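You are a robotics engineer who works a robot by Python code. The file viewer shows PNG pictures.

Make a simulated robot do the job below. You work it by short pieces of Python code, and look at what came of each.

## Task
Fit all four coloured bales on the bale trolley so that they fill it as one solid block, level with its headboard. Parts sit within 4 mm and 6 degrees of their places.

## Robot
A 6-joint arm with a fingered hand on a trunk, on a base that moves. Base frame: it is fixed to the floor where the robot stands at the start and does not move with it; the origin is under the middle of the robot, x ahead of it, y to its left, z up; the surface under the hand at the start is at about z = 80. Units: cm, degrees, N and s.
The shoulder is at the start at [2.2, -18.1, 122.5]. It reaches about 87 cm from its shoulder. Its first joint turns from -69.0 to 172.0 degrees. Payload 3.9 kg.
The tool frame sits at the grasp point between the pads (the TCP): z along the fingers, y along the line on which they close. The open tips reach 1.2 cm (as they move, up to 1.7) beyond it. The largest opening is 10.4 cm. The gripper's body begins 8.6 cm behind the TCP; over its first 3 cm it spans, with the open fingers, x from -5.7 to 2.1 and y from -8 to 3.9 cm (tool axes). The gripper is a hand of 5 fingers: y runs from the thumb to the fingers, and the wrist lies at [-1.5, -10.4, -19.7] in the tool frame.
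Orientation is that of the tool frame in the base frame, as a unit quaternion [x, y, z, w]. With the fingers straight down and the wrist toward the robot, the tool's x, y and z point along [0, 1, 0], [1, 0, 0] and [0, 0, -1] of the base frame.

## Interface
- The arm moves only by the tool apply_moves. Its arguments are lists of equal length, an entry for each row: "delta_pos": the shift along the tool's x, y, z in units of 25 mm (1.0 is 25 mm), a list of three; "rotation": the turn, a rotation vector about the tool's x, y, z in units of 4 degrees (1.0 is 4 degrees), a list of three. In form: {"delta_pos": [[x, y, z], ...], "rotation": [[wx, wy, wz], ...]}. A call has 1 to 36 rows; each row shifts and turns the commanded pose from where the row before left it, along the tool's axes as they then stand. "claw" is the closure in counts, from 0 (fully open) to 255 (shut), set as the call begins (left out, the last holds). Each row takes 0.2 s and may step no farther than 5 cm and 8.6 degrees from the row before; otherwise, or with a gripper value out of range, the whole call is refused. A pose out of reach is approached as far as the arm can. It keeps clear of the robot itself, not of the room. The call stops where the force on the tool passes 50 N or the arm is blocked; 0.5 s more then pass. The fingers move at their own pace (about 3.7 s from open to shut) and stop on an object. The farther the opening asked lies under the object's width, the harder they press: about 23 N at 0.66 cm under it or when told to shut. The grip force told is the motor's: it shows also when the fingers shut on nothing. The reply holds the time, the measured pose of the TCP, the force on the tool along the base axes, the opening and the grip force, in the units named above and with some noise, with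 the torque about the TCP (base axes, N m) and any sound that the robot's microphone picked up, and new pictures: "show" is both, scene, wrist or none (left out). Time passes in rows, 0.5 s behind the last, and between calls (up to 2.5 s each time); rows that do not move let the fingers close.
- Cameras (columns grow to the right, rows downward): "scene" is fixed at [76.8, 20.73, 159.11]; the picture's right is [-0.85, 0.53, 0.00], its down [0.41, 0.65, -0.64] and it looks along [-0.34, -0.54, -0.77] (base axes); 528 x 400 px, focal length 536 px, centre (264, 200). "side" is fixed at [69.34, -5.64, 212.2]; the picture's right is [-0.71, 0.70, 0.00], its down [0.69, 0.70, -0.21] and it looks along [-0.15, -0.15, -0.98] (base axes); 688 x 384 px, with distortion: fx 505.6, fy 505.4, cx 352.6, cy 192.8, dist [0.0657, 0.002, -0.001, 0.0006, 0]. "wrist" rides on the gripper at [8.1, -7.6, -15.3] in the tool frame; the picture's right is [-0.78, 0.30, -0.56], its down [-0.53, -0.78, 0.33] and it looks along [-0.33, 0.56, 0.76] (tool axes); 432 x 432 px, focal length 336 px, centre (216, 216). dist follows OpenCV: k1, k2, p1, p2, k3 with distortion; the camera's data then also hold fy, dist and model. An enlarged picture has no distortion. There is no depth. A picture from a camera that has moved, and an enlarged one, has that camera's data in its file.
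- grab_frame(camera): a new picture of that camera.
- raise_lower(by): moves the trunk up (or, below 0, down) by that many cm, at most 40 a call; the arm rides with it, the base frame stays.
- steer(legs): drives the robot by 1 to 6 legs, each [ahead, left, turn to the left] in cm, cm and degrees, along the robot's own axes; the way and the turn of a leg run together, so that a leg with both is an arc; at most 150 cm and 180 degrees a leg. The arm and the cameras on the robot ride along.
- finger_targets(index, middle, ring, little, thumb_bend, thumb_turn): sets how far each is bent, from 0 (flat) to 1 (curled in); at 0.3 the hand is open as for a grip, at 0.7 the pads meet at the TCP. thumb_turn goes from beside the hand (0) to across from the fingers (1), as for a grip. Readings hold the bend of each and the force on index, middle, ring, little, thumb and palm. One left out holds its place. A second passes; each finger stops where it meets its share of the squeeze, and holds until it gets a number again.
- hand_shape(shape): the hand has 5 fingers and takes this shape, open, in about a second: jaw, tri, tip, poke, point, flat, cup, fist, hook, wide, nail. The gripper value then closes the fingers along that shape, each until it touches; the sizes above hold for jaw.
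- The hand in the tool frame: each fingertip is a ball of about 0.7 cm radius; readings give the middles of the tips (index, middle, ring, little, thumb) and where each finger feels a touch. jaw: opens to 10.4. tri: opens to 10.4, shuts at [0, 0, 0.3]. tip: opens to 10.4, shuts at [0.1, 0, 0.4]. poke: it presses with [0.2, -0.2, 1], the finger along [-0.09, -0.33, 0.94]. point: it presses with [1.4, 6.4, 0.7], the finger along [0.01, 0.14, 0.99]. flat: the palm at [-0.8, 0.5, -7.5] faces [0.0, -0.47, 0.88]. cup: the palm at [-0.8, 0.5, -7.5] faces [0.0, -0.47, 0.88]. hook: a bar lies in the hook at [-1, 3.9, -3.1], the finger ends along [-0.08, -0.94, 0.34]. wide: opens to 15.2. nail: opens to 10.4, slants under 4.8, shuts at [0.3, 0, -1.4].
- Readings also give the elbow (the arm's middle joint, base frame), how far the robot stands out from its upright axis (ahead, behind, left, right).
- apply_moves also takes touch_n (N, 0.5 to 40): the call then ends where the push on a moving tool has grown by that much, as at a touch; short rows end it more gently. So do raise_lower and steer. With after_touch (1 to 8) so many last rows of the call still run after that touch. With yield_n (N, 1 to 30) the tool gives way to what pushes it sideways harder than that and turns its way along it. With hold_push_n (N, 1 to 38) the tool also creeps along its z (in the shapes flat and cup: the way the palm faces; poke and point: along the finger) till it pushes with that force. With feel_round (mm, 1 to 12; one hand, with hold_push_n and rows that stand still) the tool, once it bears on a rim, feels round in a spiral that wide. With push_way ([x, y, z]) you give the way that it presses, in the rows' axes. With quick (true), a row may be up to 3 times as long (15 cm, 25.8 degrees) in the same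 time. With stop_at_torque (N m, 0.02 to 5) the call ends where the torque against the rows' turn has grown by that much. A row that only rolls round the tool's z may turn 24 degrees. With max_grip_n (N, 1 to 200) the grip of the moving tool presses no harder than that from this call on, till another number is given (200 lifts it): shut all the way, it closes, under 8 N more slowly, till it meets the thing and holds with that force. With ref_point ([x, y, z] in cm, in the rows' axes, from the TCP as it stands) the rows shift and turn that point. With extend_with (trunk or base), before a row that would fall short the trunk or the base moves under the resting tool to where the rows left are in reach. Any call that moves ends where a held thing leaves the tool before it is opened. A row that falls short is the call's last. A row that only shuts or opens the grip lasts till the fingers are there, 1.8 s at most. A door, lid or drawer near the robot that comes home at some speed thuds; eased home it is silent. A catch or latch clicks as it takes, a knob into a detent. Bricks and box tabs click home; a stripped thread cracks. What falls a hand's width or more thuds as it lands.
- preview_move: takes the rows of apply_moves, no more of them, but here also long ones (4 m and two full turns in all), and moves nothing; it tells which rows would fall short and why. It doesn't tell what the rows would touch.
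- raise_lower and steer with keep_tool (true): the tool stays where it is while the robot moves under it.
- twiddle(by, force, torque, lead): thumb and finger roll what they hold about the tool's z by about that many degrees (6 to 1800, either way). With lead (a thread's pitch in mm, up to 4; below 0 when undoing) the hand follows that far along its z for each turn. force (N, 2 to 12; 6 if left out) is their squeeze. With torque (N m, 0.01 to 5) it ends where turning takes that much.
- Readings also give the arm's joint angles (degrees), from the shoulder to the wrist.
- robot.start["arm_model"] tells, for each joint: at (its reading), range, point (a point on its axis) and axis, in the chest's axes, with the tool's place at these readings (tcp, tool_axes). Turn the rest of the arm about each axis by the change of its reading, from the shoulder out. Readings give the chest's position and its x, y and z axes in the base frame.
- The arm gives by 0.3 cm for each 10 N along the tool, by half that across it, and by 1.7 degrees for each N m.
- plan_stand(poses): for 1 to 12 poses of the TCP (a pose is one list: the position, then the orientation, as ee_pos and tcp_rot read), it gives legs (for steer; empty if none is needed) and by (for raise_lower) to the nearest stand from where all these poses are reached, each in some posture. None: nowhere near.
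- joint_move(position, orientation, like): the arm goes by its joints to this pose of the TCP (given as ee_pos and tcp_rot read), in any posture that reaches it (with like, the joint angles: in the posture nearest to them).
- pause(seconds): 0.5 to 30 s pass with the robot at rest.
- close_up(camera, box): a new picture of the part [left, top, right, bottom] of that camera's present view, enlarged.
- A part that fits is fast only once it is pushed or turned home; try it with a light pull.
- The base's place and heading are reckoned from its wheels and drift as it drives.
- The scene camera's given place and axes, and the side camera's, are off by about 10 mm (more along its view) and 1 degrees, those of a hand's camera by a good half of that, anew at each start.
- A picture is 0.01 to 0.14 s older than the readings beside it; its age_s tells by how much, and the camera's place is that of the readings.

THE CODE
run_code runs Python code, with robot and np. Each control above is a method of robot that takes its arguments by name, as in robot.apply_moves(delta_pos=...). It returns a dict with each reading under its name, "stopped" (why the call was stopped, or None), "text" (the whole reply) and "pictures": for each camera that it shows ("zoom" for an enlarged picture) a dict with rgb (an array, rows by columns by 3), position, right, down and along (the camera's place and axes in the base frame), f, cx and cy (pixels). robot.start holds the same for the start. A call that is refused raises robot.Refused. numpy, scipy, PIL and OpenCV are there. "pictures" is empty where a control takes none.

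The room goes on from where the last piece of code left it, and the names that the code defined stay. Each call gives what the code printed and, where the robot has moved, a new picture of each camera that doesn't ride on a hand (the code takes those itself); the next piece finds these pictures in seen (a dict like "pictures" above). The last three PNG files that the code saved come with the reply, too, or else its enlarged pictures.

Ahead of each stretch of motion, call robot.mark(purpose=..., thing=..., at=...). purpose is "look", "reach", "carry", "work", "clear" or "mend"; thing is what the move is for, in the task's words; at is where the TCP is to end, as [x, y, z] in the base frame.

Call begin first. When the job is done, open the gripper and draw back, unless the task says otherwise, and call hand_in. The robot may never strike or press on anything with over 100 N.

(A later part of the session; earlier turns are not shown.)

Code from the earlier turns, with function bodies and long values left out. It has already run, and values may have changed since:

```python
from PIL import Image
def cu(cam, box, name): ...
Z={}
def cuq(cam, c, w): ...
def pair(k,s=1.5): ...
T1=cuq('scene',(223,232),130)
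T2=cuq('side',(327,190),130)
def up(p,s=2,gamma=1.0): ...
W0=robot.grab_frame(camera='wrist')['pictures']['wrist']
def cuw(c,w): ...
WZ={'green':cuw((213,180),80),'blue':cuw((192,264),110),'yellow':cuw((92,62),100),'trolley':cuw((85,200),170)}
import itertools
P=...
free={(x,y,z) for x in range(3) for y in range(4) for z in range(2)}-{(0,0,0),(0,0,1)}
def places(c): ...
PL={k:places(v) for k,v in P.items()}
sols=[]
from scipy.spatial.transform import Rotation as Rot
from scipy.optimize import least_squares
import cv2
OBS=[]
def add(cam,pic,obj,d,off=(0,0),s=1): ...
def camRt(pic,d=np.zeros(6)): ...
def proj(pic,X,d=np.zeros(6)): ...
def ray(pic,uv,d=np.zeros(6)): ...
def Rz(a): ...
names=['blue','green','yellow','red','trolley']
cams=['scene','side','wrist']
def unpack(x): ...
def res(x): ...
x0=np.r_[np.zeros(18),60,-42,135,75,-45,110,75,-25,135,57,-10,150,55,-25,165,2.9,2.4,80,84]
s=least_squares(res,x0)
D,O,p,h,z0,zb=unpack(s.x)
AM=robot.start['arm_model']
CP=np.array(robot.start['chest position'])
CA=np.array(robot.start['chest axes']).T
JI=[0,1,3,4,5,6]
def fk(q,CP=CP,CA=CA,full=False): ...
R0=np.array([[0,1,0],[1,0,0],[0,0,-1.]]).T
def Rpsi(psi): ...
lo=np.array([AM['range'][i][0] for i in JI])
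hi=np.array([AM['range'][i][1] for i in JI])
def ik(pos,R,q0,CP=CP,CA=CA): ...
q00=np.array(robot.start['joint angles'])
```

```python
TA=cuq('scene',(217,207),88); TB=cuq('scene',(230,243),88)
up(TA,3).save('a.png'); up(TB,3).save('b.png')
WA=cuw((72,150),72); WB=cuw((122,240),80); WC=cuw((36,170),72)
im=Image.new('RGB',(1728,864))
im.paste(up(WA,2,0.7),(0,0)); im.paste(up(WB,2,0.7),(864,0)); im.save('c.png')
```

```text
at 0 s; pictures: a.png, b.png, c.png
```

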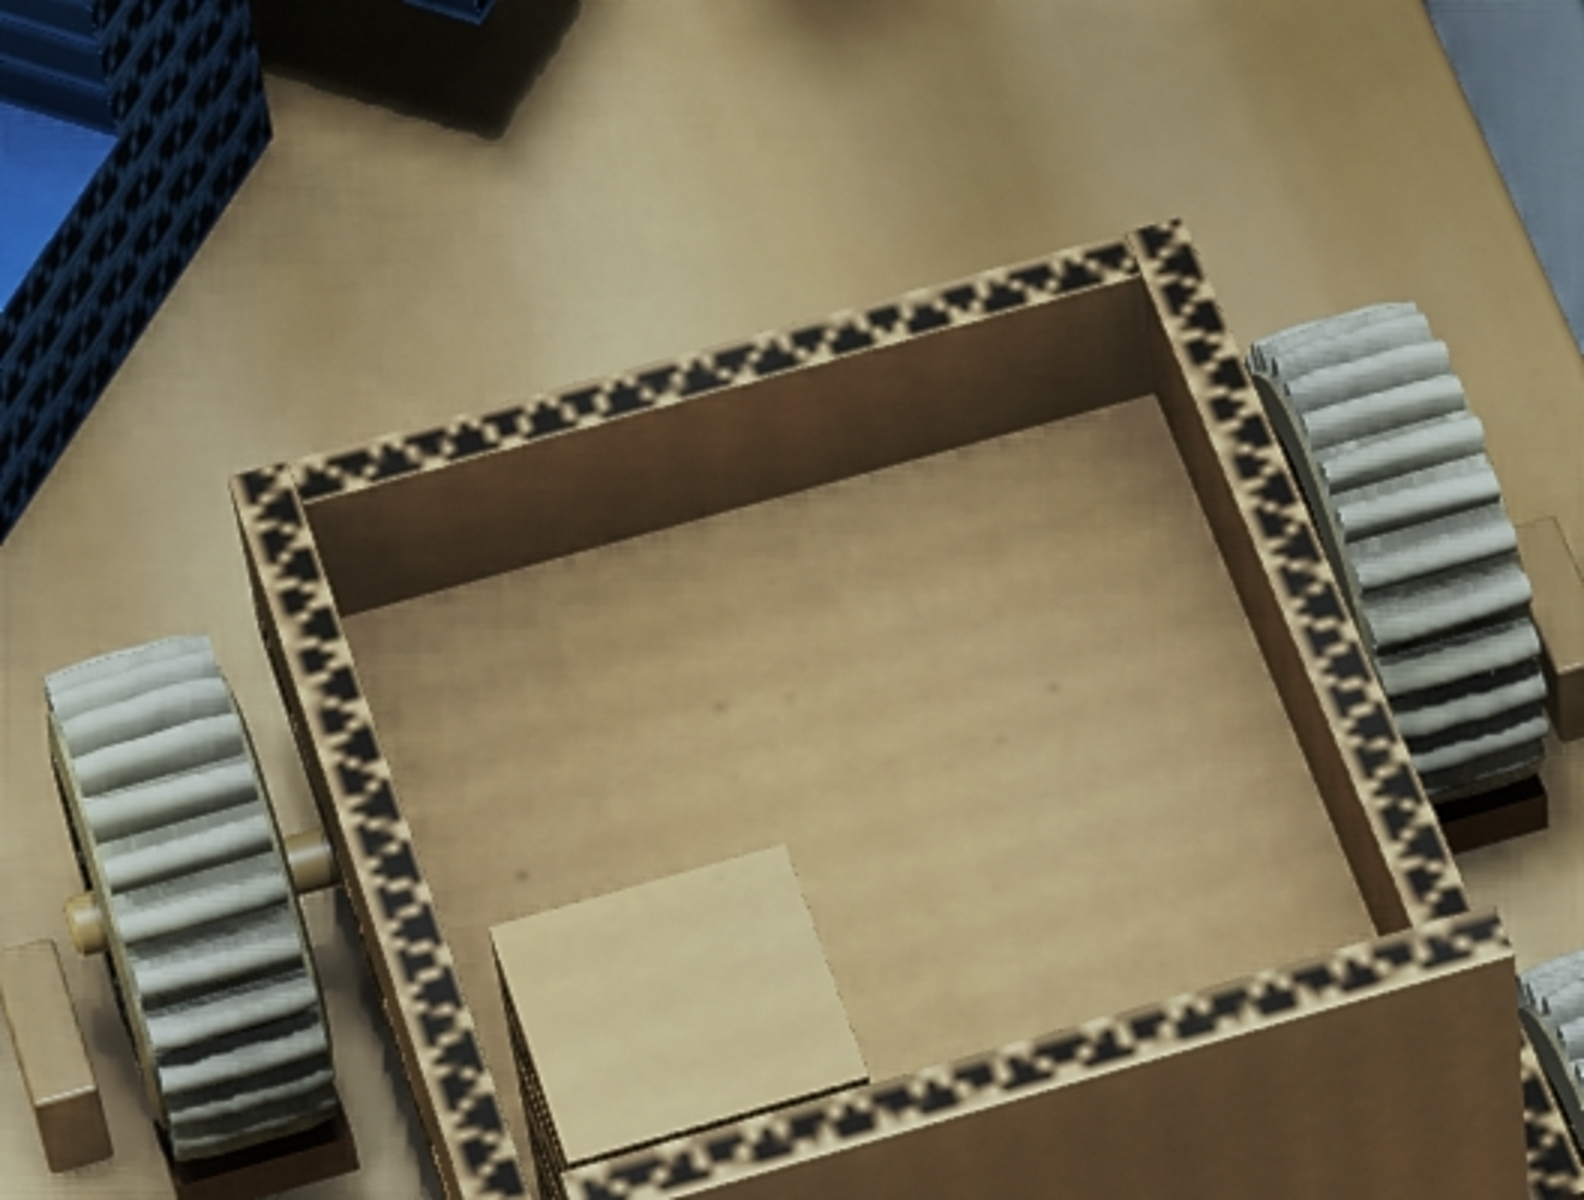

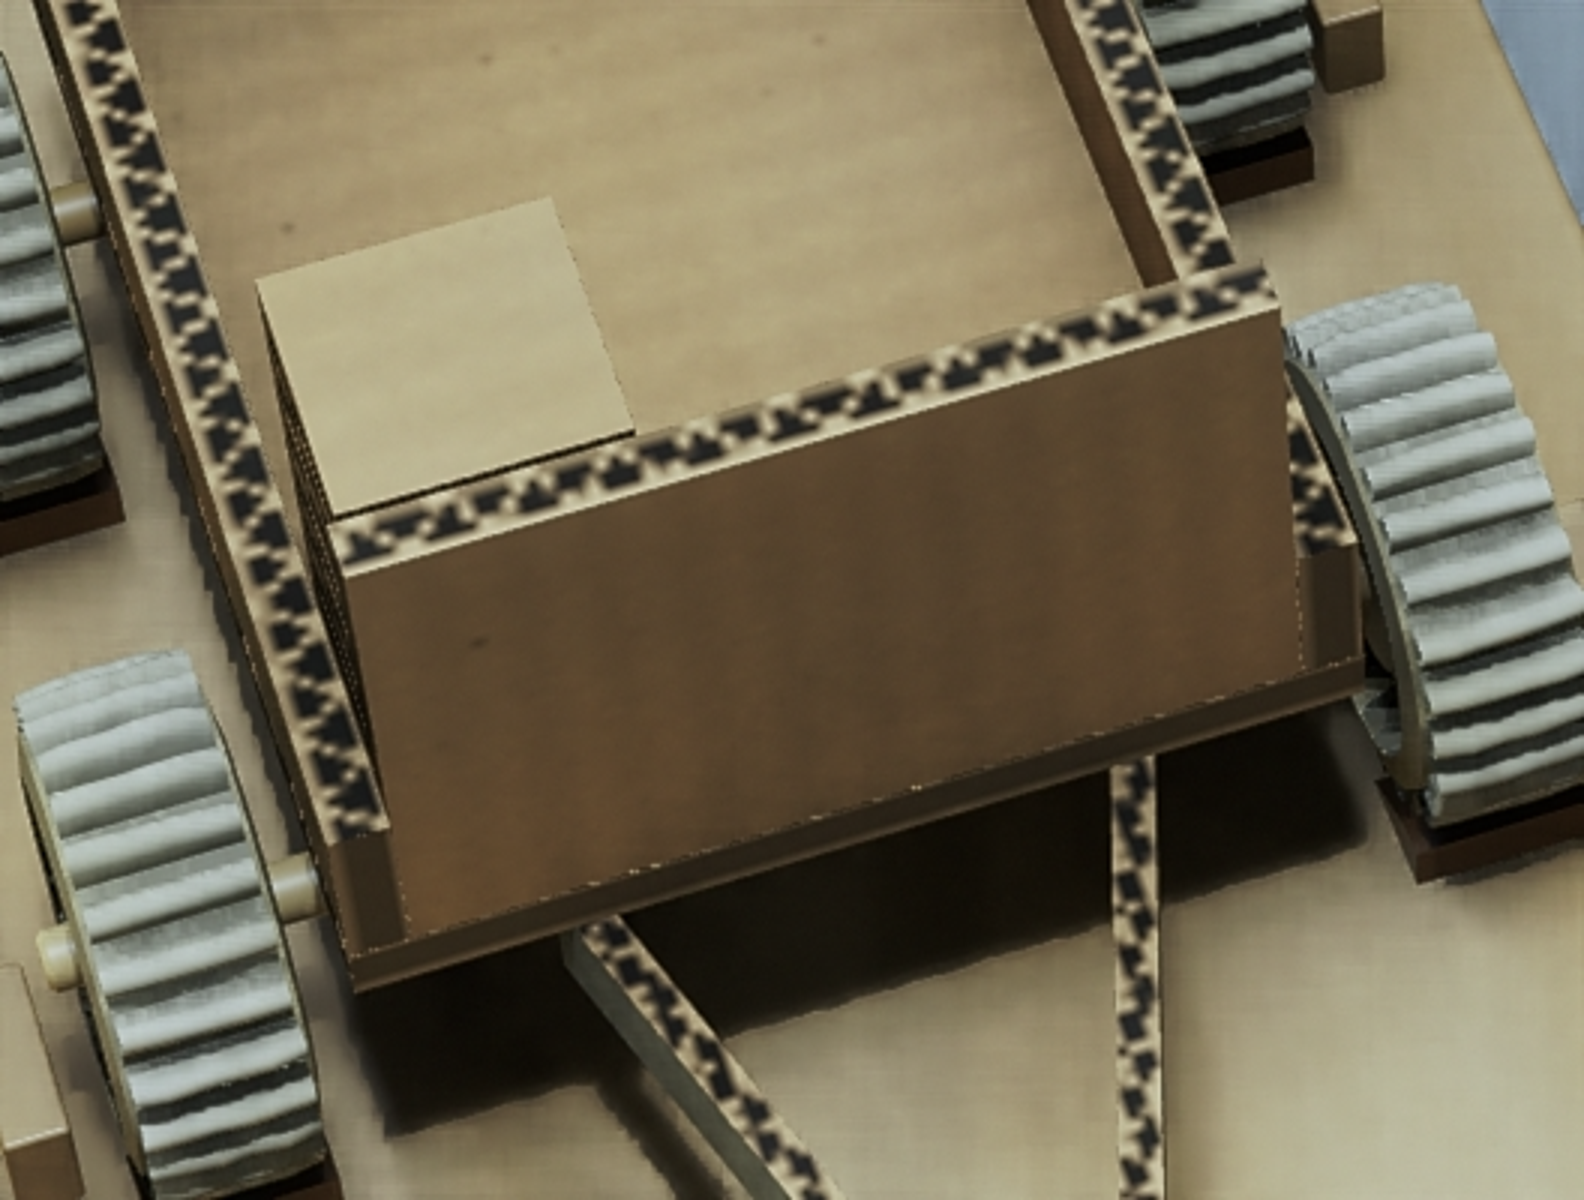

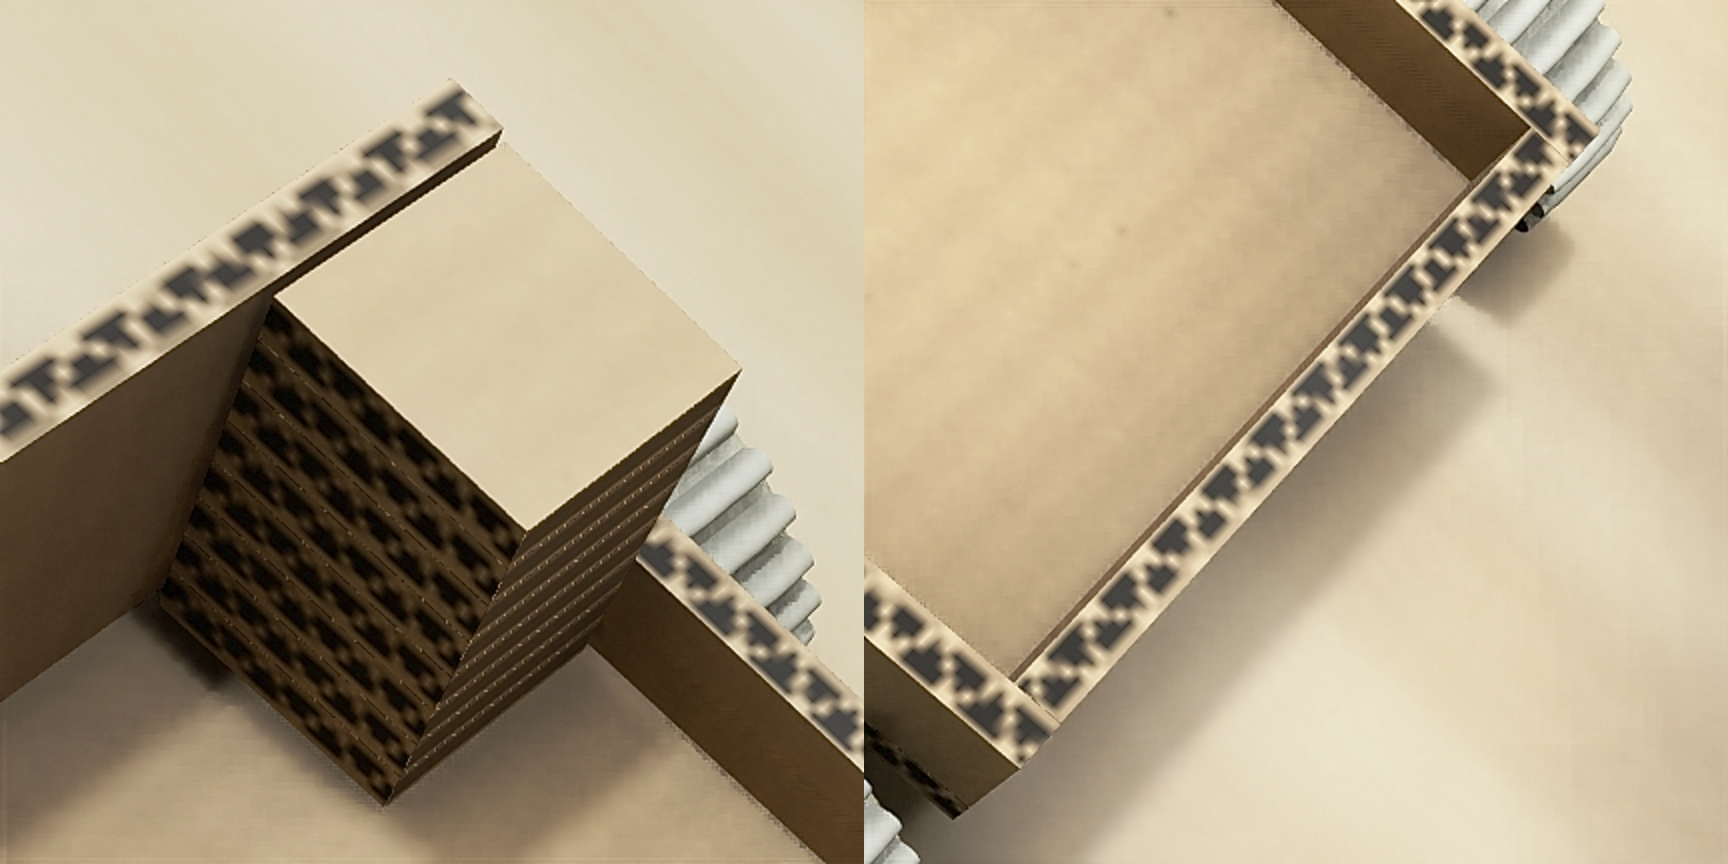

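```python
OBS=[o for o in OBS if o[2]!='trolley']
# trolley vertices by symbolic coords
def tv(v,g):
    p,e,h,c,t,hw,hh=g
    X={'L':-c,'LL':-c-t,'R':3*p+c,'RR':3*p+c+t,'a':e,'b':p-e}[v[0]]
    Y={'L':-c,'LL':-c-t,'R':4*p+c,'RR':4*p+c+t,'a':e,'b':p-e}[v[1]]
    Zz={'0':0,'w':hw,'h':hh,'p':2*h}[v[2]]
    return np.array([X,Y,Zz])
def pv(obj,v,g):
    if obj=='trolley': return tv(v,g)
    p,e,h=g[:3]
    for k in ([1] if v[2]==2 else [0] if v[2]==0 else [0,1]):
        occ=[(dx,dy) for dx in (-1,1) for dy in (-1,1) if (v[0]+(dx-1)//2,v[1]+(dy-1)//2,k) in P[obj]]
        if len(occ) in (1,3): break
    sg=np.sign(np.sum(occ,0))
    return np.array([v[0]*p+sg[0]*e,v[1]*p+sg[1]*e,v[2]*h])
add('scene',TA,'trolley',{('L','R','w'):(305,505),('R','R','w'):(1143,276),('R','R','0'):(1154,393),('LL','RR','w'):(229,477),('RR','RR','w'):(1181,218),('a','b','p'):(490,927),('b','b','p'):(784,845),('b','a','p'):(868,1077),('a','a','p'):(566,1161),('R','LL','h'):(1513,955),('R','L','h'):(1494,906)},(0,0),3)
add('scene',TB,'trolley',{('L','LL','h'):(346,578),('R','LL','h'):(1280,307),('LL','LL','w'):(328,845),('L','LL','w'):(388,828),('RR','LL','w'):(1355,542),('RR','LL','0'):(1361,656),('LL','LL','0'):(349,957)},(0,0),3)
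add('wrist',WA,'trolley',{('a','b','p'):(742,370),('b','b','p'):(526,532),('b','a','p'):(274,297),('a','a','p'):(505,141),('b','b','0'):(386,806),('L','L','h'):(503,128),('L','LL','h'):(452,77)},(0,0),2)
add('wrist',WB,'trolley',{('L','R','w'):(1530,126),('R','R','w'):(1012,681),('RR','RR','w'):(1020,769),('LL','RR','w'):(1602,129),('L','R','0'):(1470,181)},(864,0),2)
add('wrist',WZ['trolley'],'trolley',{('R','L','h'):(917,279),('R','LL','h'):(893,255)},(864,0),2)
add('side',T2,'trolley',{('a','b','p'):(572,526),('b','b','p'):(671,468),('b','a','p'):(731,567),('a','a','p'):(632,625),('L','R','w'):(401,264),('R','R','w'):(701,88),('LL','RR','w'):(367,257),('RR','RR','w'):(708,55),('R','LL','h'):(958,463),('L','LL','h'):(644,651)},(0,0),2)
def unpack(x):
    D={c:x[6*i:6*i+6] for i,c in enumerate(cams)}
    O={n:x[18+3*i:21+3*i] for i,n in enumerate(names)}
    return D,O,x[33],x[34],x[35:]
def res(x):
    D,O,z0,zb,g=unpack(x); r=[]
    for cam,pic,obj,v,uv in OBS:
        o=O[obj]; X=Rz(o[2])@pv(obj,v,g)+[o[0],o[1],zb if obj=='trolley' else z0]
        r+=list((proj(pic,X,D[cam])[0]-uv)/0.6)
    for c in cams:
        s=0.55 if c=='wrist' else 1
        r+=list(D[c]/(np.array([.6,.6,1.0,.6,.6,.6])*s))
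    return np.array(r)
x0=np.r_[s.x[:33],80.4,84.6,2.85,.05,2.8,.05,.55,1.7,5.6]
s2=least_squares(res,x0); D,O,z0,zb,G=unpack(s2.x)
print(D,O,z0,zb,G,np.std(s2.fun),np.abs(s2.fun).max())
print(np.sqrt(np.diag(np.linalg.inv(s2.jac.T@s2.jac))))
def hit(pic,uv,z,d=np.zeros(6)):
    t,v=ray(pic,uv,d); return t+v*(z-t[2])/v[2]
S0=robot.start['pictures']['scene']
for uv in [(346,364),(247,137),(329,346),(52,194),(313,392)]: print(uv,hit(S0,uv,80,D['scene']))
```

```text
{'scene': array([ 0.33 ,  0.478,  0.302,  0.007, -1.147,  0.66 ]), 'side': array([-0.053,  0.496,  0.405,  0.099, -0.151, -0.075]), 'wrist': array([ 0.254,  0.106, -0.317,  0.146, -0.162,  0.471])} {'blue': array([ 62.359, -44.448, 125.902]), 'green': array([ 75.401, -48.419, 111.701]), 'yellow': array([ 80.034, -22.88 , 132.576]), 'red': array([ 60.433, -10.691, 150.798]), 'trolley': array([ 60.074, -26.314, 167.216])} 80.459286664433 84.70148143983724 [2.82  0.047 2.803 0.044 0.602 1.796 5.627] 0.9355696166562807 3.284719361683794
[0.347 0.359 0.557 0.036 0.155 0.186 0.337 0.321 0.779 0.085 0.098 0.235 0.274 0.312 0.396 0.141 0.087 0.183 0.356 0.354 0.245 0.422 0.383 0.248
 0.42  0.306 0.246 0.32  0.297 0.25  0.325 0.29  0.241 0.583 0.554 0.024 0.002 0.024 0.005 0.007 0.02  0.05 ]
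(346, 364) [50.342 -1.138 80.   ]
(247, 137) [ 37.671 -51.988  80.   ]
(329, 346) [50.8  -4.85 80.  ]
(52, 194) [ 77.66  -59.028  80.   ]
(313, 392) [57.009 -0.323 80.   ]
at 0 s; pictures: none, as the robot has not moved
```

```python
p,h=G[0],G[2]
def W(obj,v,O_=None):
    o=(O_ or O)[obj]; return Rz(o[2])@(np.array(v,float)*[p,p,h])+[o[0],o[1],zb if obj=='trolley' else z0]
ty=O['trolley'][2]
poses={'r0':(W('red',(1.5,.5,1.65)),O['red'][2]-90),'r1':(W('trolley',(1.5,1.5,1.65)),ty-180),
'b0':(W('blue',(.5,3,1.9)),O['blue'][2]-90),'b1':(W('trolley',(2.5,1,2.3)),ty-270),
'y0':(W('yellow',(1.5,.5,1.8)),O['yellow'][2]-90),'y1':(W('trolley',(1.5,3.5,1.8)),ty-270),
'g0':(W('green',(1.5,1.5,1.9)),O['green'][2]-180),'g1':(W('trolley',(.5,2.5,2.3)),ty-90)}
for k,v in poses.items(): print(k,v)
def quat(R): return list(Rot.from_matrix(R).as_quat())
pl=[list(v[0])+quat(Rpsi(v[1])) for v in poses.values()]+[list(v[0]+[0,0,7])+quat(Rpsi(v[1])) for k,v in poses.items() if k[1]=='1']
print(robot.plan_stand(poses=[[float(a) for a in q] for q in pl])['text'])
for k in ('y0','g0'):
    print(robot.plan_stand(poses=[[float(a) for a in list(poses[k][0])+quat(Rpsi(poses[k][1]))]])['text'])
def seed(psi): return np.array([40,10,0,70,psi*.5,-90,-psi*.85])
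for dx,dy,dz in [(10,0,0),(12,-5,0),(14,0,0),(8,0,-8),(10,0,-5),(12,0,5),(15,0,5)]:
    print(dx,dy,dz)
    for k,(pos,psi) in poses.items():
        for up_ in ((0,7) if k[1]=='1' else (0,)):
            q,e=ik(pos+[0,0,up_],Rpsi(psi),seed(psi),CP+[dx,dy,dz])
            print('  ',k,up_,q.round(0),round(e,2))
```

```text
r0 (array([56.052, -9.858, 85.084]), np.float64(60.79764412851648))
r1 (array([ 55.013, -29.503,  89.327]), np.float64(-12.784307273177546))
b0 (array([ 54.679, -48.268,  85.785]), np.float64(35.90201288318154))
b1 (array([ 52.574, -27.504,  91.149]), np.float64(-102.78430727317755))
y0 (array([ 76.133, -20.719,  85.505]), np.float64(42.57606798221627))
y1 (array([ 53.765, -35.003,  89.747]), np.float64(-102.78430727317755))
g0 (array([ 69.906, -46.053,  85.785]), np.float64(-68.29886375112717))
g1 (array([ 57.139, -32.877,  91.149]), np.float64(77.21569272682245))
legs: None
by: None
legs: [[15.0, 0.0, 0.0]]
by: -10.0
legs: [[15.0, -7.5, 0.0]]
by: 0.0
10 0 0
   r0 0 [  19.   -8.    0.  110.   24. -105.  -49.] 0.0
   r1 0 [ 10.  13.   0. 123.   4. -94.  17.] 0.0
   r1 7 [  19.   15.    0.  128.    7. -108.   18.] 0.0
   b0 0 [  8.  61.   0.  89.  84. -66. -41.] 0.0
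   b1 0 [  24.  -12.    0.   99.  -58. -115.   78.] 1.76
   b1 7 [  28.  -16.    0.  104.  -68. -115.   68.] 3.57
   y0 0 [ 52.   6.   0.  55.  30. -78. -45.] 0.0
   y1 0 [  25.    1.    0.   95.  -43. -115.   81.] 1.79
   y1 7 [  28.   -1.    0.  100.  -53. -115.   72.] 4.16
   g0 0 [ 45.  15.   0.  55. -21. -79.  61.] 0.0
   g1 0 [  30.   37.    0.   95.   76. -106.  -59.] 0.0
   g1 7 [  36.   40.    0.   98.   82. -111.  -51.] 0.0
12 -5 0
   r0 0 [  16.  -21.    0.  112.   12. -106.  -54.] 0.0
   r1 0 [  9.  -2.   0. 126.  -9. -96.   8.] 0.0
   r1 7 [  19.   -2.    0.  131.  -10. -111.    6.] 0.0
   b0 0 [ -4.  66.   0. 103.  83. -56. -29.] 0.0
   b1 0 [  22.  -22.    0.  101.  -66. -115.   77.] 0.96
   b1 7 [  27.  -23.    0.  105.  -73. -115.   67.] 2.84
   y0 0 [ 46.   0.   0.  66.  24. -81. -40.] 0.0
   y1 0 [  22.   -8.    0.  100.  -53. -115.   79.] 1.69
   y1 7 [  26.  -11.    0.  105.  -63. -115.   69.] 3.67
   g0 0 [ 39.  10.   0.  67. -24. -86.  61.] 0.0
   g1 0 [  25.   34.    0.  106.   74. -105.  -51.] 0.0
   g1 7 [  32.   38.    0.  109.   81. -110.  -43.] 0.0
14 0 0
   r0 0 [  13.  -10.    0.  118.   23. -108.  -49.] 0.0
   r1 0 [  3.  17.   0. 131.   6. -95.  21.] 0.0
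   r1 7 [  12.   20.    0.  136.   11. -109.   23.] 0.0
   b0 0 [-11.  78.   0.  97. 100. -47. -41.] 0.0
   b1 0 [  18.  -15.    0.  107.  -61. -115.   74.] 1.75
   b1 7 [  23.  -19.    0.  112.  -72. -115.   64.] 3.37
   y0 0 [ 42.   6.   0.  72.  31. -84. -41.] 0.0
   y1 0 [  18.    0.    0.  104.  -46. -115.   79.] 2.47
   y1 7 [  22.   -3.    0.  110.  -57. -115.   69.] 4.68
   g0 0 [ 36.  17.   0.  70. -18. -85.  60.] 0.0
   g1 0 [ 20.  46.   0. 104.  84. -99. -55.] 0.0
   g1 7 [  27.   51.    0.  107.   91. -102.  -47.] 0.0
8 0 -8
   r0 0 [  29.   -8.    0.  112.   26. -115.  -42.] 0.15
   r1 0 [  23.   14.    0.  124.    6. -108.   16.] 0.0
   r1 7 [  31.   18.    0.  127.   13. -115.   19.] 1.41
   b0 0 [ 17.  63.   0.  91.  85. -74. -35.] 0.0
   b1 0 [  32.  -15.    0.  100.  -66. -115.   69.] 3.82
   b1 7 [  38.  -17.    0.  102.  -75. -115.   60.] 5.37
   y0 0 [ 60.   6.   0.  54.  29. -84. -42.] 0.0
   y1 0 [  32.   -1.    0.   96.  -52. -115.   73.] 4.09
   y1 7 [  38.   -3.    0.   98.  -61. -115.   63.] 5.95
   g0 0 [ 54.  15.   0.  54. -22. -86.  56.] 0.0
   g1 0 [  41.   37.    0.   93.   78. -114.  -53.] 0.0
   g1 7 [  47.   41.    0.   96.   85. -115.  -45.] 1.15
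10 0 -5
   r0 0 [  24.   -9.    0.  114.   25. -113.  -45.] 0.0
   r1 0 [  16.   15.    0.  127.    6. -104.   17.] 0.0
   r1 7 [  25.   17.    0.  130.   11. -115.   19.] 0.48
   b0 0 [  7.  68.   0.  94.  89. -65. -36.] 0.0
   b1 0 [  27.  -15.    0.  103.  -65. -115.   71.] 3.09
   b1 7 [  33.  -18.    0.  106.  -74. -115.   61.] 4.67
   y0 0 [ 54.   6.   0.  61.  30. -85. -42.] 0.0
   y1 0 [  27.   -1.    0.   99.  -50. -115.   75.] 3.54
   y1 7 [  32.   -3.    0.  102.  -60. -115.   65.] 5.53
   g0 0 [ 47.  16.   0.  60. -20. -86.  57.] 0.0
   g1 0 [  34.   40.    0.   97.   80. -109.  -53.] 0.0
   g1 7 [  42.   42.    0.   99.   85. -115.  -46.] 0.0
12 0 5
   r0 0 [ 13.  -8.   0. 109.  24. -99. -53.] 0.0
   r1 0 [  2.  13.   0. 122.   3. -85.  18.] 0.0
   r1 7 [  9.  16.   0. 129.   6. -99.  19.] 0.0
   b0 0 [  3.  59.   0.  88.  84. -61. -45.] 0.0
   b1 0 [  19.  -11.    0.   98.  -53. -115.   83.] 0.3
   b1 7 [  22.  -15.    0.  105.  -63. -115.   73.] 2.31
   y0 0 [ 46.   6.   0.  56.  31. -74. -47.] 0.0
   y1 0 [  20.    3.    0.   95.  -38. -115.   86.] 0.17
   y1 7 [  22.    0.    0.  102.  -47. -115.   77.] 2.88
   g0 0 [ 39.  15.   0.  55. -21. -75.  64.] 0.0
   g1 0 [  22.   38.    0.   95.   75. -100.  -63.] 0.0
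   g1 7 [  27.   43.    0.  101.   82. -104.  -54.] 0.0
15 0 5
   r0 0 [   8.   -9.    0.  115.   23. -100.  -53.] 0.0
   r1 0 [ -4.  15.   0. 127.   3. -85.  20.] 0.0
   r1 7 [  3.  19.   0. 135.   8. -99.  23.] 0.0
   b0 0 [ -9.  68.   0.  93.  92. -50. -44.] 0.0
   b1 0 [  14.  -12.    0.  104.  -55. -115.   81.] 0.34
   b1 7 [  18.  -16.    0.  111.  -65. -115.   70.] 2.2
   y0 0 [ 39.   6.   0.  69.  31. -78. -44.] 0.0
   y1 0 [  14.    2.    0.  102.  -39. -115.   85.] 0.69
   y1 7 [  17.   -1.    0.  108.  -50. -115.   76.] 3.28
   g0 0 [ 32.  16.   0.  66. -18. -79.  63.] 0.0
   g1 0 [ 15.  44.   0. 102.  81. -95. -60.] 0.0
   g1 7 [ 19.  50.   0. 108.  89. -97. -52.] 0.0
at 0 s; pictures: scene, side
```

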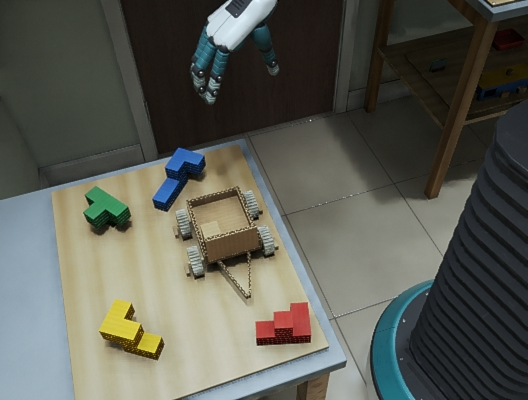

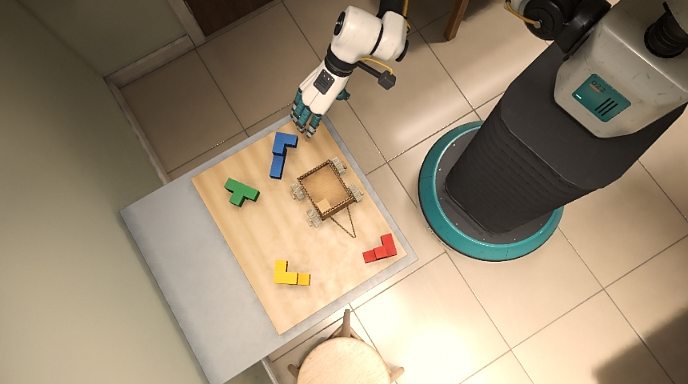

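```python
import time
def rotm(a,th):
    K=np.array([[0,-a[2],a[1]],[a[2],0,-a[0]],[-a[1],a[0],0]]); return np.eye(3)+np.sin(th)*K+(1-np.cos(th))*K@K
AX=[np.array(AM['axis'][i])/np.linalg.norm(AM['axis'][i]) for i in JI]; PT=[np.array(AM['point'][i]) for i in JI]; AT=np.array(AM['at'])[JI]
TA_=np.array(AM['tool_axes']).T; TC=np.array(AM['tcp'])
def ikf(pos,Rt,q,cp,ca):
    pos=ca.T@(pos-cp); Rt=ca.T@Rt; q=np.array(q,float)
    for it in range(40):
        R=np.eye(3); t=np.zeros(3); A=[];Pp=[]
        for i in range(6):
            A.append(R@AX[i]); Pp.append(R@PT[i]+t)
            Ri=rotm(AX[i],np.radians(q[i]-AT[i])); t=t+R@(PT[i]-Ri@PT[i]); R=R@Ri
        x=R@TC+t; A=np.array(A);Pp=np.array(Pp)
        e=np.r_[pos-x,20*Rot.from_matrix(Rt@(R@TA_).T).as_rotvec()]
        if np.linalg.norm(e)<.01: break
        J=np.r_[np.cross(A,x-Pp).T,20*A.T]
        dq=np.degrees(np.linalg.solve(J.T@J+1*np.eye(6),J.T@e)); q+=dq*min(1,20/np.abs(dq).max())
    return q,np.linalg.norm(e),Pp
out=[];t0=time.time()
for dx in (8,11,14,17):
  for dy in (-8,-4,0,4):
    for dz in (4,8,12):
      for hd in (-15,0,15):
        cp=Rz(hd)@CP+[dx,dy,dz]; ca=Rz(hd)@CA; m=99;w=None
        for k,(pos,psi) in poses.items():
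            for up_ in ((0,6.5) if k[1]=='1' else (0,)):
                q,e,_=ikf(pos+[0,0,up_],Rpsi(psi),seed(psi)[JI],cp,ca)
                mm=np.minimum(q-lo,hi-q); mm[2]=min(q[2]-25,hi[2]-q[2])
                v=mm.min()-10*e
                if v<m: m=v;w=(k,int(mm.argmin()))
        out.append((round(m,1),dx,dy,dz,hd,w))
out.sort(reverse=True)
for o in out[:25]: print(o)
print(time.time()-t0)
```

```text
(np.float64(1.1), 17, 4, 12, -15, ('g1', 4))
(np.float64(1.0), 11, -4, 12, 0, ('y1', 4))
(np.float64(-0.2), 14, -4, 12, 0, ('y1', 4))
(np.float64(-0.2), 11, -8, 12, 0, ('b1', 1))
(np.float64(-1.0), 17, -4, 12, 0, ('y1', 4))
(np.float64(-1.0), 14, 0, 12, 0, ('y1', 4))
(np.float64(-2.4), 17, 4, 8, -15, ('g1', 4))
(np.float64(-2.5), 17, 0, 12, 0, ('y1', 4))
(np.float64(-2.5), 14, 4, 12, 0, ('b1', 4))
(np.float64(-2.7), 14, -8, 12, 0, ('b1', 1))
(np.float64(-2.7), 11, 0, 12, 0, ('y0', 2))
(np.float64(-2.7), 11, -8, 8, 0, ('y1', 4))
(np.float64(-3.3), 17, 4, 12, 0, ('b1', 4))
(np.float64(-3.8), 14, -8, 8, 0, ('b1', 1))
(np.float64(-3.8), 11, -4, 8, 0, ('y1', 4))
(np.float64(-4.7), 11, 0, 8, 0, ('b1', 4))
(np.float64(-5.1), 14, -4, 8, 0, ('y1', 4))
(np.float64(-5.5), 17, -8, 12, 0, ('b1', 1))
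(np.float64(-5.6), 17, 4, 4, -15, ('g1', 4))
(np.float64(-5.9), 14, 0, 8, -15, ('b1', 1))
(np.float64(-5.9), 8, -8, 4, 0, ('y1', 4))
(np.float64(-6.0), 17, -4, 8, 0, ('y1', 4))
(np.float64(-6.1), 14, 4, 4, -15, ('g1', 4))
(np.float64(-6.1), 11, 4, 8, 0, ('b1', 4))
(np.float64(-6.2), 17, 0, 12, -15, ('b1', 1))
3.633127450942993
at 0 s; pictures: none, as the robot has not moved
```

```python
from PIL import ImageDraw
def pose(r): return np.array(r['ee_pos']),Rot.from_quat(r['tcp_rot']).as_matrix()
def tips(r):
    t,R=pose(r); return np.array(r['fingertips'])@R.T+t
def drawtips(pic,cam,r,s=2,im=None):
    im=im or up(pic,s,0.8); d=ImageDraw.Draw(im); R,t=camRt(pic,D[cam])
    for X in tips(r):
        u=proj(pic,X,D[cam])[0]*s; rad=0.7*pic['f']/((X-t)@R[:,2])*s
        d.ellipse([u[0]-rad,u[1]-rad,u[0]+rad,u[1]+rad],outline=(255,0,0))
    return im
H1=cuq('scene',(237,78),110); H2=cuq('side',(320,112),115)
drawtips(H1,'scene',robot.start).save('a.png'); drawtips(H2,'side',robot.start).save('b.png'); drawtips(W0,'wrist',robot.start).save('c.png')
def Rg(psi,lean=0): return Rpsi(psi)@Rot.from_euler('y',lean,degrees=True).as_matrix()
LE={'r':0,'b':8,'y':8,'g':-4}
for dx,dy,dz in [(13,-3,10),(14,-3,8)]:
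    print(dx,dy,dz)
    for k,(pos,psi) in poses.items():
        for up_ in (0,7):
            q,e,Pp=ikf(pos+[0,0,up_],Rg(psi,LE[k[0]]),seed(psi)[JI],CP+[dx,dy,dz],CA); print('  ',k,up_,q.round(0),round(e,2),Pp[2].round(0))
```

```text
13 -3 10
   r0 0 [  9. -13. 103.  19. -90. -58.] 0.0 [ 12. -10. -31.]
   r0 7 [  13.  -16.  112.   17. -102.  -54.] 0.0 [ 14.  -9. -30.]
   r1 0 [ -2.   4. 117.  -5. -76.  14.] 0.0 [  6. -20. -33.]
   r1 7 [  3.   4. 126.  -4. -91.  13.] 0.0 [  9. -20. -33.]
   b0 0 [  7.  50.  80.  82. -67. -48.] 0.01 [ 10. -43. -21.]
   b0 7 [  3.  60.  90.  89. -66. -39.] 0.0 [  8. -46. -16.]
   b1 0 [  10.  -18.   98.  -57. -102.   94.] 0.0 [ 12.  -8. -30.]
   b1 7 [  15.  -19.  105.  -62. -109.   83.] 0.0 [ 15.  -7. -29.]
   y0 0 [ 51.   5.  39.  37. -68. -51.] 0.0 [ 31. -20. -18.]
   y0 7 [ 48.   5.  57.  34. -80. -42.] 0.0 [ 30. -21. -20.]
   y1 0 [  11.   -4.   97.  -43. -103.   95.] 0.0 [ 13. -16. -32.]
   y1 7 [  16.   -4.  104.  -45. -112.   86.] 0.0 [ 16. -16. -31.]
   g0 0 [ 38.  11.  48. -27. -71.  68.] 0.0 [ 26. -24. -23.]
   g0 7 [ 39.  12.  61. -25. -83.  61.] 0.0 [ 27. -24. -23.]
   g1 0 [ 15.  33.  99.  68. -93. -66.] 0.0 [ 14. -36. -26.]
   g1 7 [ 18.  39. 107.  75. -96. -57.] 0.0 [ 15. -39. -23.]
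14 -3 8
   r0 0 [  8. -14. 107.  18. -94. -57.] 0.01 [ 12. -10. -31.]
   r0 7 [  13.  -17.  116.   15. -106.  -54.] 0.0 [ 14.  -8. -30.]
   r1 0 [ -3.   4. 121.  -5. -80.  14.] 0.0 [  5. -20. -33.]
   r1 7 [  4.   5. 130.  -4. -95.  13.] 0.0 [  9. -21. -32.]
   b0 0 [  3.  55.  85.  86. -65. -45.] 0.0 [  8. -45. -19.]
   b0 7 [ -2.  68.  94.  96. -61. -37.] 0.0 [  6. -48. -12.]
   b1 0 [   9.  -19.  103.  -59. -103.   90.] 0.01 [ 12.  -7. -30.]
   b1 7 [  15.  -21.  109.  -64. -111.   80.] 0.01 [ 15.  -6. -29.]
   y0 0 [ 46.   5.  51.  35. -74. -46.] 0.01 [ 30. -20. -21.]
   y0 7 [ 46.   5.  64.  34. -85. -39.] 0.0 [ 30. -21. -21.]
   y1 0 [  11.   -4.  101.  -44. -106.   92.] 0.0 [ 13. -16. -32.]
   y1 7 [  16.   -4.  108.  -47. -115.   83.] 0.0 [ 16. -16. -31.]
   g0 0 [ 36.  11.  56. -26. -77.  65.] 0.0 [ 25. -24. -24.]
   g0 7 [ 37.  12.  67. -24. -87.  59.] 0.01 [ 26. -25. -24.]
   g1 0 [ 13.  36. 104.  72. -92. -62.] 0.0 [ 13. -37. -25.]
   g1 7 [ 17.  43. 111.  79. -95. -54.] 0.0 [ 14. -40. -22.]
at 0 s; pictures: a.png, b.png, c.png
```

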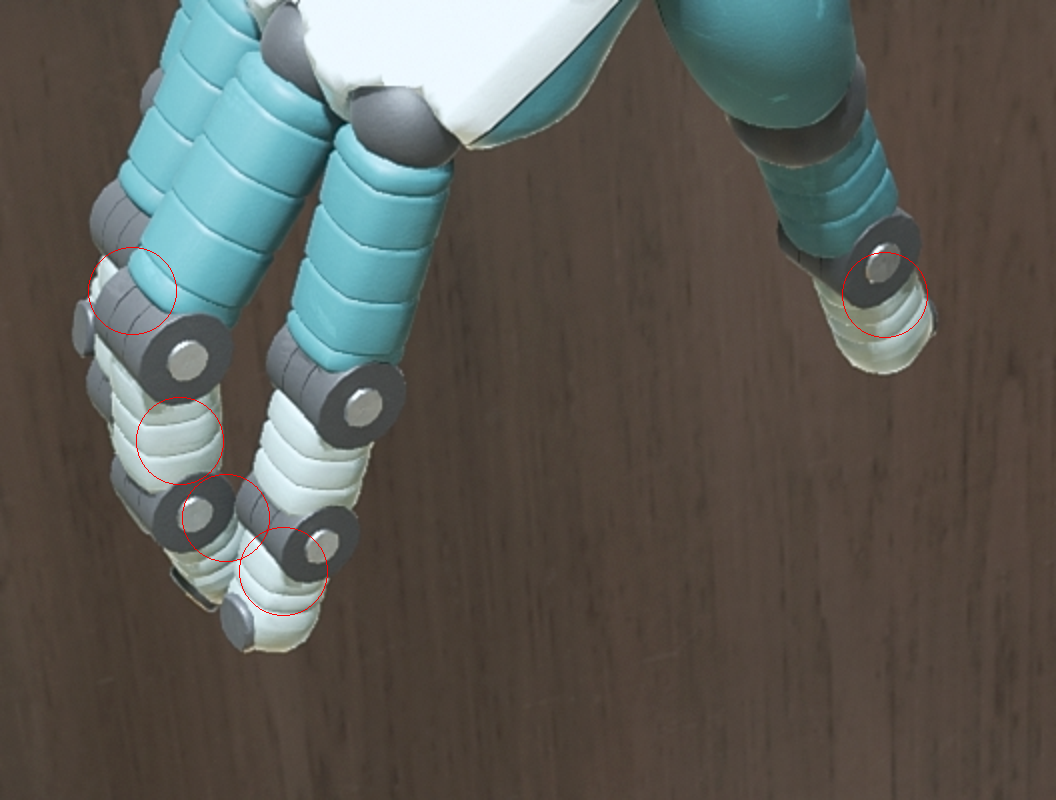

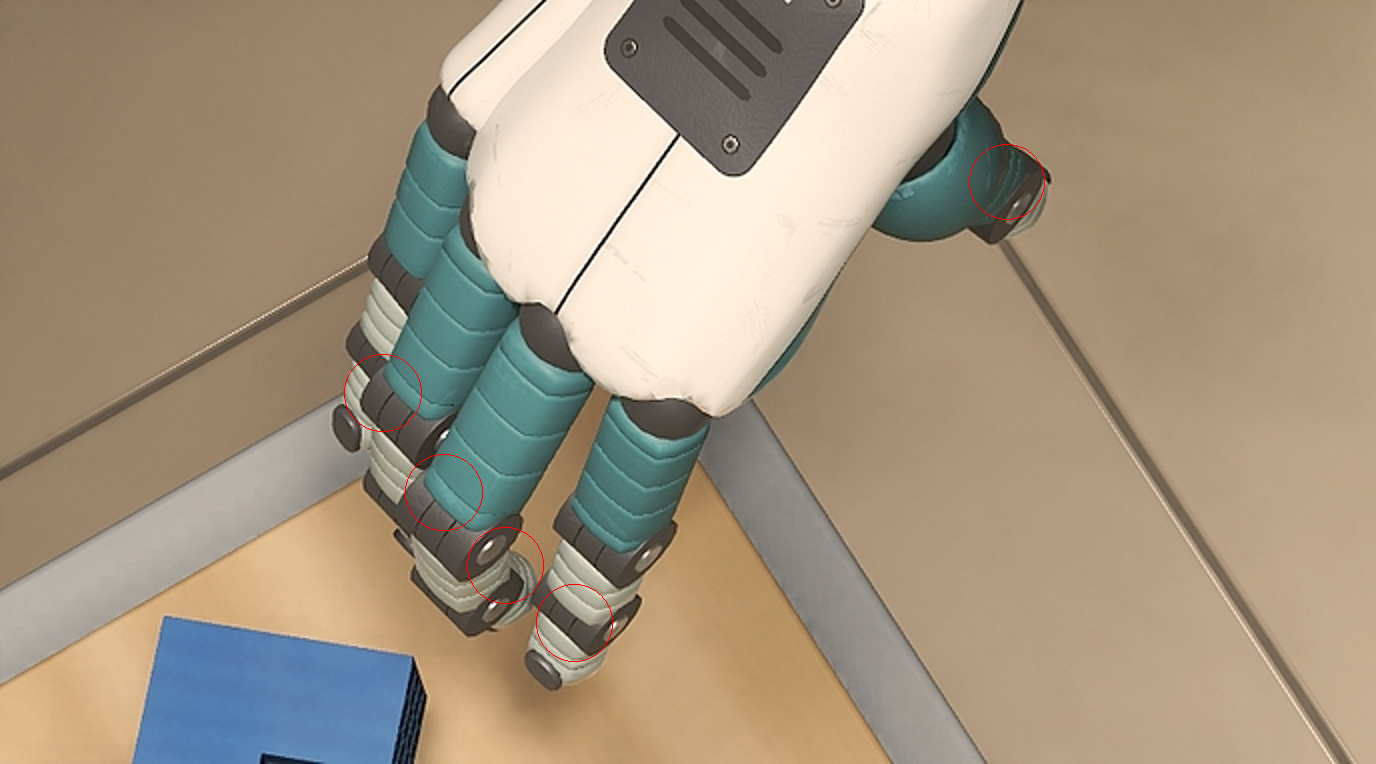

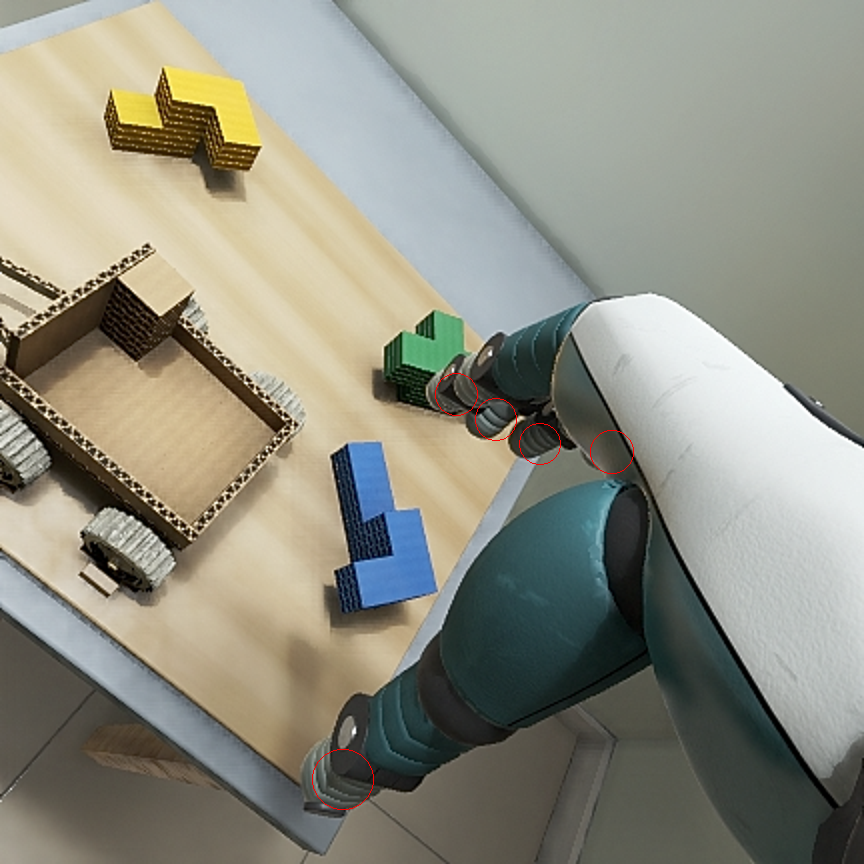

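```python
from scipy.ndimage import map_coordinates, gaussian_filter1d
p=2.8;h=2.8;e_=0.05;c_=0.05;t_=0.6;hw=1.8;hh=5.6
G=np.array([p,e_,h,c_,t_,hw,hh])
def piece_boxes(cells):
    B=[]
    for (x,y,z) in cells:
        l=np.array([x*p+e_,y*p+e_,z*h]); u=np.array([(x+1)*p-e_,(y+1)*p-e_,(z+1)*h]); B.append((l,u))
        if (x+1,y,z) in cells: B.append((l,u+[p,0,0]))
        if (x,y+1,z) in cells: B.append((l,u+[0,p,0]))
    return B
BOX={n:piece_boxes(P[n]) for n in P}
A_=np.array
BOX['trolley']=[(A_([-c_-t_,-c_-t_,-.6]),A_([3*p+c_+t_,4*p+c_+t_,0])),(A_([-c_-t_,-c_-t_,0]),A_([-c_,4*p+c_+t_,hw])),(A_([3*p+c_,-c_-t_,0]),A_([3*p+c_+t_,4*p+c_+t_,hw])),
 (A_([-c_,4*p+c_,0]),A_([3*p+c_,4*p+c_+t_,hw])),(A_([-c_,-c_-t_,0]),A_([3*p+c_,-c_,hh])),(A_([e_,e_,0]),A_([p-e_,p-e_,2*h]))]
def inside(B,X): return any(np.all(X>=l-1e-6) and np.all(X<=u+1e-6) for l,u in B)
def edge_samples(B,step=0.35):
    S={}
    for l,u in B:
        for ax in range(3):
            a,b=[i for i in range(3) if i!=ax]
            for sa in (-1,1):
                for sb in (-1,1):
                    for s_ in np.arange(np.ceil((l[ax]+.2)/step),np.floor((u[ax]-.2)/step)+1)*step:
                        X=np.zeros(3); X[ax]=s_; X[a]=u[a] if sa>0 else l[a]; X[b]=u[b] if sb>0 else l[b]
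                        na=np.eye(3)[a]*sa; nb=np.eye(3)[b]*sb; d=np.eye(3)[ax]
                        if any(inside(B,X+.02*v+k*d) for v in (na-nb,nb-na,na+nb) for k in (-.15,0,.15)): continue
                        S[tuple(X.round(3))]=np.r_[X,d,na,nb]
    return np.array(list(S.values()))
ES={n:edge_samples(BOX[n]) for n in BOX}
def occluded(X,C,scene):
    occ=np.zeros(len(X),bool)
    for n,(R,t) in scene.items():
        o=(X-t)@R; d=(C-X)@R; d=d/np.linalg.norm(d,axis=1)[:,None]; d[np.abs(d)<1e-9]=1e-9
        for l,u in BOX[n]:
            t1=(l+.005-o)/d; t2=(u-.005-o)/d
            tn=np.minimum(t1,t2).max(1); tf=np.maximum(t1,t2).min(1)
            occ|=(tf>np.maximum(tn,0.03))
    return occ
HUE={'red':(0,14),'yellow':(50,14),'green':(135,25),'blue':(215,16)}
def colour_ok(n,rgb):
    hsv=cv2.cvtColor((rgb[None]/255).astype(np.float32),cv2.COLOR_RGB2HSV)[0]
    if n=='trolley': return (np.abs(hsv[:,0]-35)<22)&(hsv[:,1]>.17)
    h0,dh=HUE[n]; return (np.abs((hsv[:,0]-h0+180)%360-180)<dh)&(hsv[:,1]>(.55 if n=='yellow' else .35))
def measure(pic,d,n,scene,rng=6,sides=True):
    R,t=scene[n]; S=ES[n]; Rc,C=camRt(pic,d)
    X=S[:,:3]@R.T+t; V=C-X; V/=np.linalg.norm(V,axis=1)[:,None]
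    va=np.sum(S[:,6:9]@R.T*V,1); vb=np.sum(S[:,9:12]@R.T*V,1); top=S[:,11]>.5
    sil=(va*vb<0)
    if n=='trolley': ok=(top&(va>.12))|(~top&(S[:,5]>.5)&sil&(np.maximum(va,vb)>.15)&(S[:,2]>0))
    else: ok=(top&((va<0)|(va>.06)))|(sides&~top&sil&(np.maximum(va,vb)>.15))
    ok&=~occluded(X,C,scene)&((X-C)@Rc[:,2]>2)
    u=proj(pic,X,d); H_,W_=pic['rgb'].shape[:2]; m=rng+6
    ok&=(u[:,0]>m)&(u[:,0]<W_-m)&(u[:,1]>m)&(u[:,1]<H_-m)
    du=proj(pic,X+.1*S[:,3:6]@R.T,d)-u; du/=np.linalg.norm(du,axis=1)[:,None]+1e-9
    inn=np.where((top|(vb>va))[:,None],-S[:,6:9],-S[:,9:12])
    nn=np.c_[-du[:,1],du[:,0]]; nn*=-np.sign(np.sum(nn*(proj(pic,X+.1*inn@R.T,d)-u),1))[:,None]
    img=pic['rgb'].astype(float); ss=np.arange(-rng-4,rng+4.01,.5); out=[]
    for i in np.where(ok)[0]:
        pts=u[i]+ss[:,None,None]*nn[i]+np.arange(-2,3)[None,:,None]*du[i]-.5
        pr=np.stack([map_coordinates(img[...,k],[pts[...,1],pts[...,0]],order=1).mean(1) for k in range(3)],1)
        gr=gaussian_filter1d(pr,1.5,axis=0,order=1)*2; g=np.linalg.norm(gr,axis=1); lum=gr.sum(1)
        if top[i] and va[i]>0: g=g*(lum<0)
        if not top[i]: g=g*(lum>0)
        cok=colour_ok(n,pr); j=np.arange(8,len(ss)-8)
        if n=='trolley': good=cok[j-4]&(cok[j+5] if top[i] else True)
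        elif top[i]: good=cok[j-5]&(pr[j-5].max(1)>70)
        else: good=cok[j-5]&~cok[j+6]
        pk=good&(g[j]>=g[j-1])&(g[j]>=g[j+1])&(g[j]>12)
        if not pk.any(): continue
        k=j[pk][np.argmax(g[j][pk])]; den=g[k-1]-2*g[k]+g[k+1]
        s_=ss[k]+(.25*(g[k-1]-g[k+1])/den if den<0 else 0)
        out.append(np.r_[S[i,:3],u[i]+s_*nn[i],nn[i]])
    return np.array(out).reshape(-1,7)
def eres(pic,d,M,R,t,sc=1): return np.sum((proj(pic,sc*M[:,:3]@R.T+t,d)-M[:,3:5])*M[:,5:7],1)
def overlay(pic,d,scene,s=2,Ms=(),gamma=.8):
    im=up(pic,s,gamma); dr=ImageDraw.Draw(im); C=camRt(pic,d)[1]
    for n,(R,t) in scene.items():
        X=ES[n][:,:3]@R.T+t; X=X[~occluded(X,C,scene)]
        for u in proj(pic,X,d)*s: dr.ellipse([u[0]-1,u[1]-1,u[0]+1,u[1]+1],fill=(255,0,255))
    for M in Ms:
        for u in M[:,3:5]*s: dr.ellipse([u[0]-1,u[1]-1,u[0]+1,u[1]+1],fill=(0,255,255))
    return im
WT=cuw((243,208),80); WT2=cuw((170,385),72)
TIP=[('scene',H1,0,A_([277,611])/2),('scene',H1,4,A_([882,332])/2),('side',H2,0,A_([565,648])/2),('wrist',W0,0,A_([447,390])/2),('wrist',W0,1,A_([486,417])/2),('wrist',W0,2,A_([530,440])/2),('wrist',W0,4,A_([332,779])/2)]
tp0=tips(robot.start)
def res3(x):
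    r=res(np.r_[x,G]); D=unpack(np.r_[x,G])[0]
    return np.r_[r,np.concatenate([(proj(pic,tp0[i],D[c])[0]-uv)/(1.5 if c=='wrist' else 2.5) for c,pic,i,uv in TIP])]
s3=least_squares(res3,s2.x[:35]); D,O,z0,zb,_=unpack(np.r_[s3.x,G])
print(D,O,z0,zb,np.std(s3.fun),s3.fun[-14:])
print(np.sqrt(np.diag(np.linalg.inv(s3.jac.T@s3.jac))))
SC={n:(Rz(O[n][2]),A_([O[n][0],O[n][1],zb if n=='trolley' else z0])) for n in names}
for pic,c,n,f in [(Z['blue'][0],'scene','blue','a.png'),(WZ['trolley'],'wrist','trolley','b.png'),(Z['red'][1],'side','red','c.png')]:
    M=measure(pic,D[c],n,SC,4); r=eres(pic,D[c],M,*SC[n]); print(n,len(M),r.mean(),r.std()); overlay(pic,D[c],SC,2,[M]).save(f)
```

```text
{'scene': array([ 0.279, -0.133,  0.548, -0.004, -1.076,  0.756]), 'side': array([-0.038,  0.083,  0.677,  0.099, -0.157,  0.045]), 'wrist': array([ 0.568,  0.106, -0.672,  0.054, -0.139,  0.553])} {'blue': array([ 62.042, -44.544, 125.75 ]), 'green': array([ 74.99 , -48.506, 111.603]), 'yellow': array([ 79.641, -23.15 , 132.449]), 'red': array([ 60.196, -11.002, 150.68 ]), 'trolley': array([ 59.809, -26.521, 167.105])} 81.13574610638176 85.36040238139447 0.9842722464758031 [ 0.111 -0.796 -0.371 -1.019  1.252 -0.619 -0.248  1.335 -0.117  0.534 -0.399  0.805  0.039 -2.694]
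[0.229 0.063 0.083 0.032 0.127 0.151 0.212 0.18  0.093 0.081 0.088 0.191 0.041 0.066 0.067 0.117 0.072 0.148 0.042 0.072 0.201 0.051 0.107 0.204
 0.066 0.121 0.202 0.102 0.068 0.206 0.056 0.065 0.195 0.068 0.065]
blue 155 -0.13912117606956415 0.4522917791893561
trolley 113 -0.19011520421675188 0.3919609306139029
red 78 -0.246910811446607 0.4181626358955219
at 0 s; pictures: a.png, b.png, c.png
```

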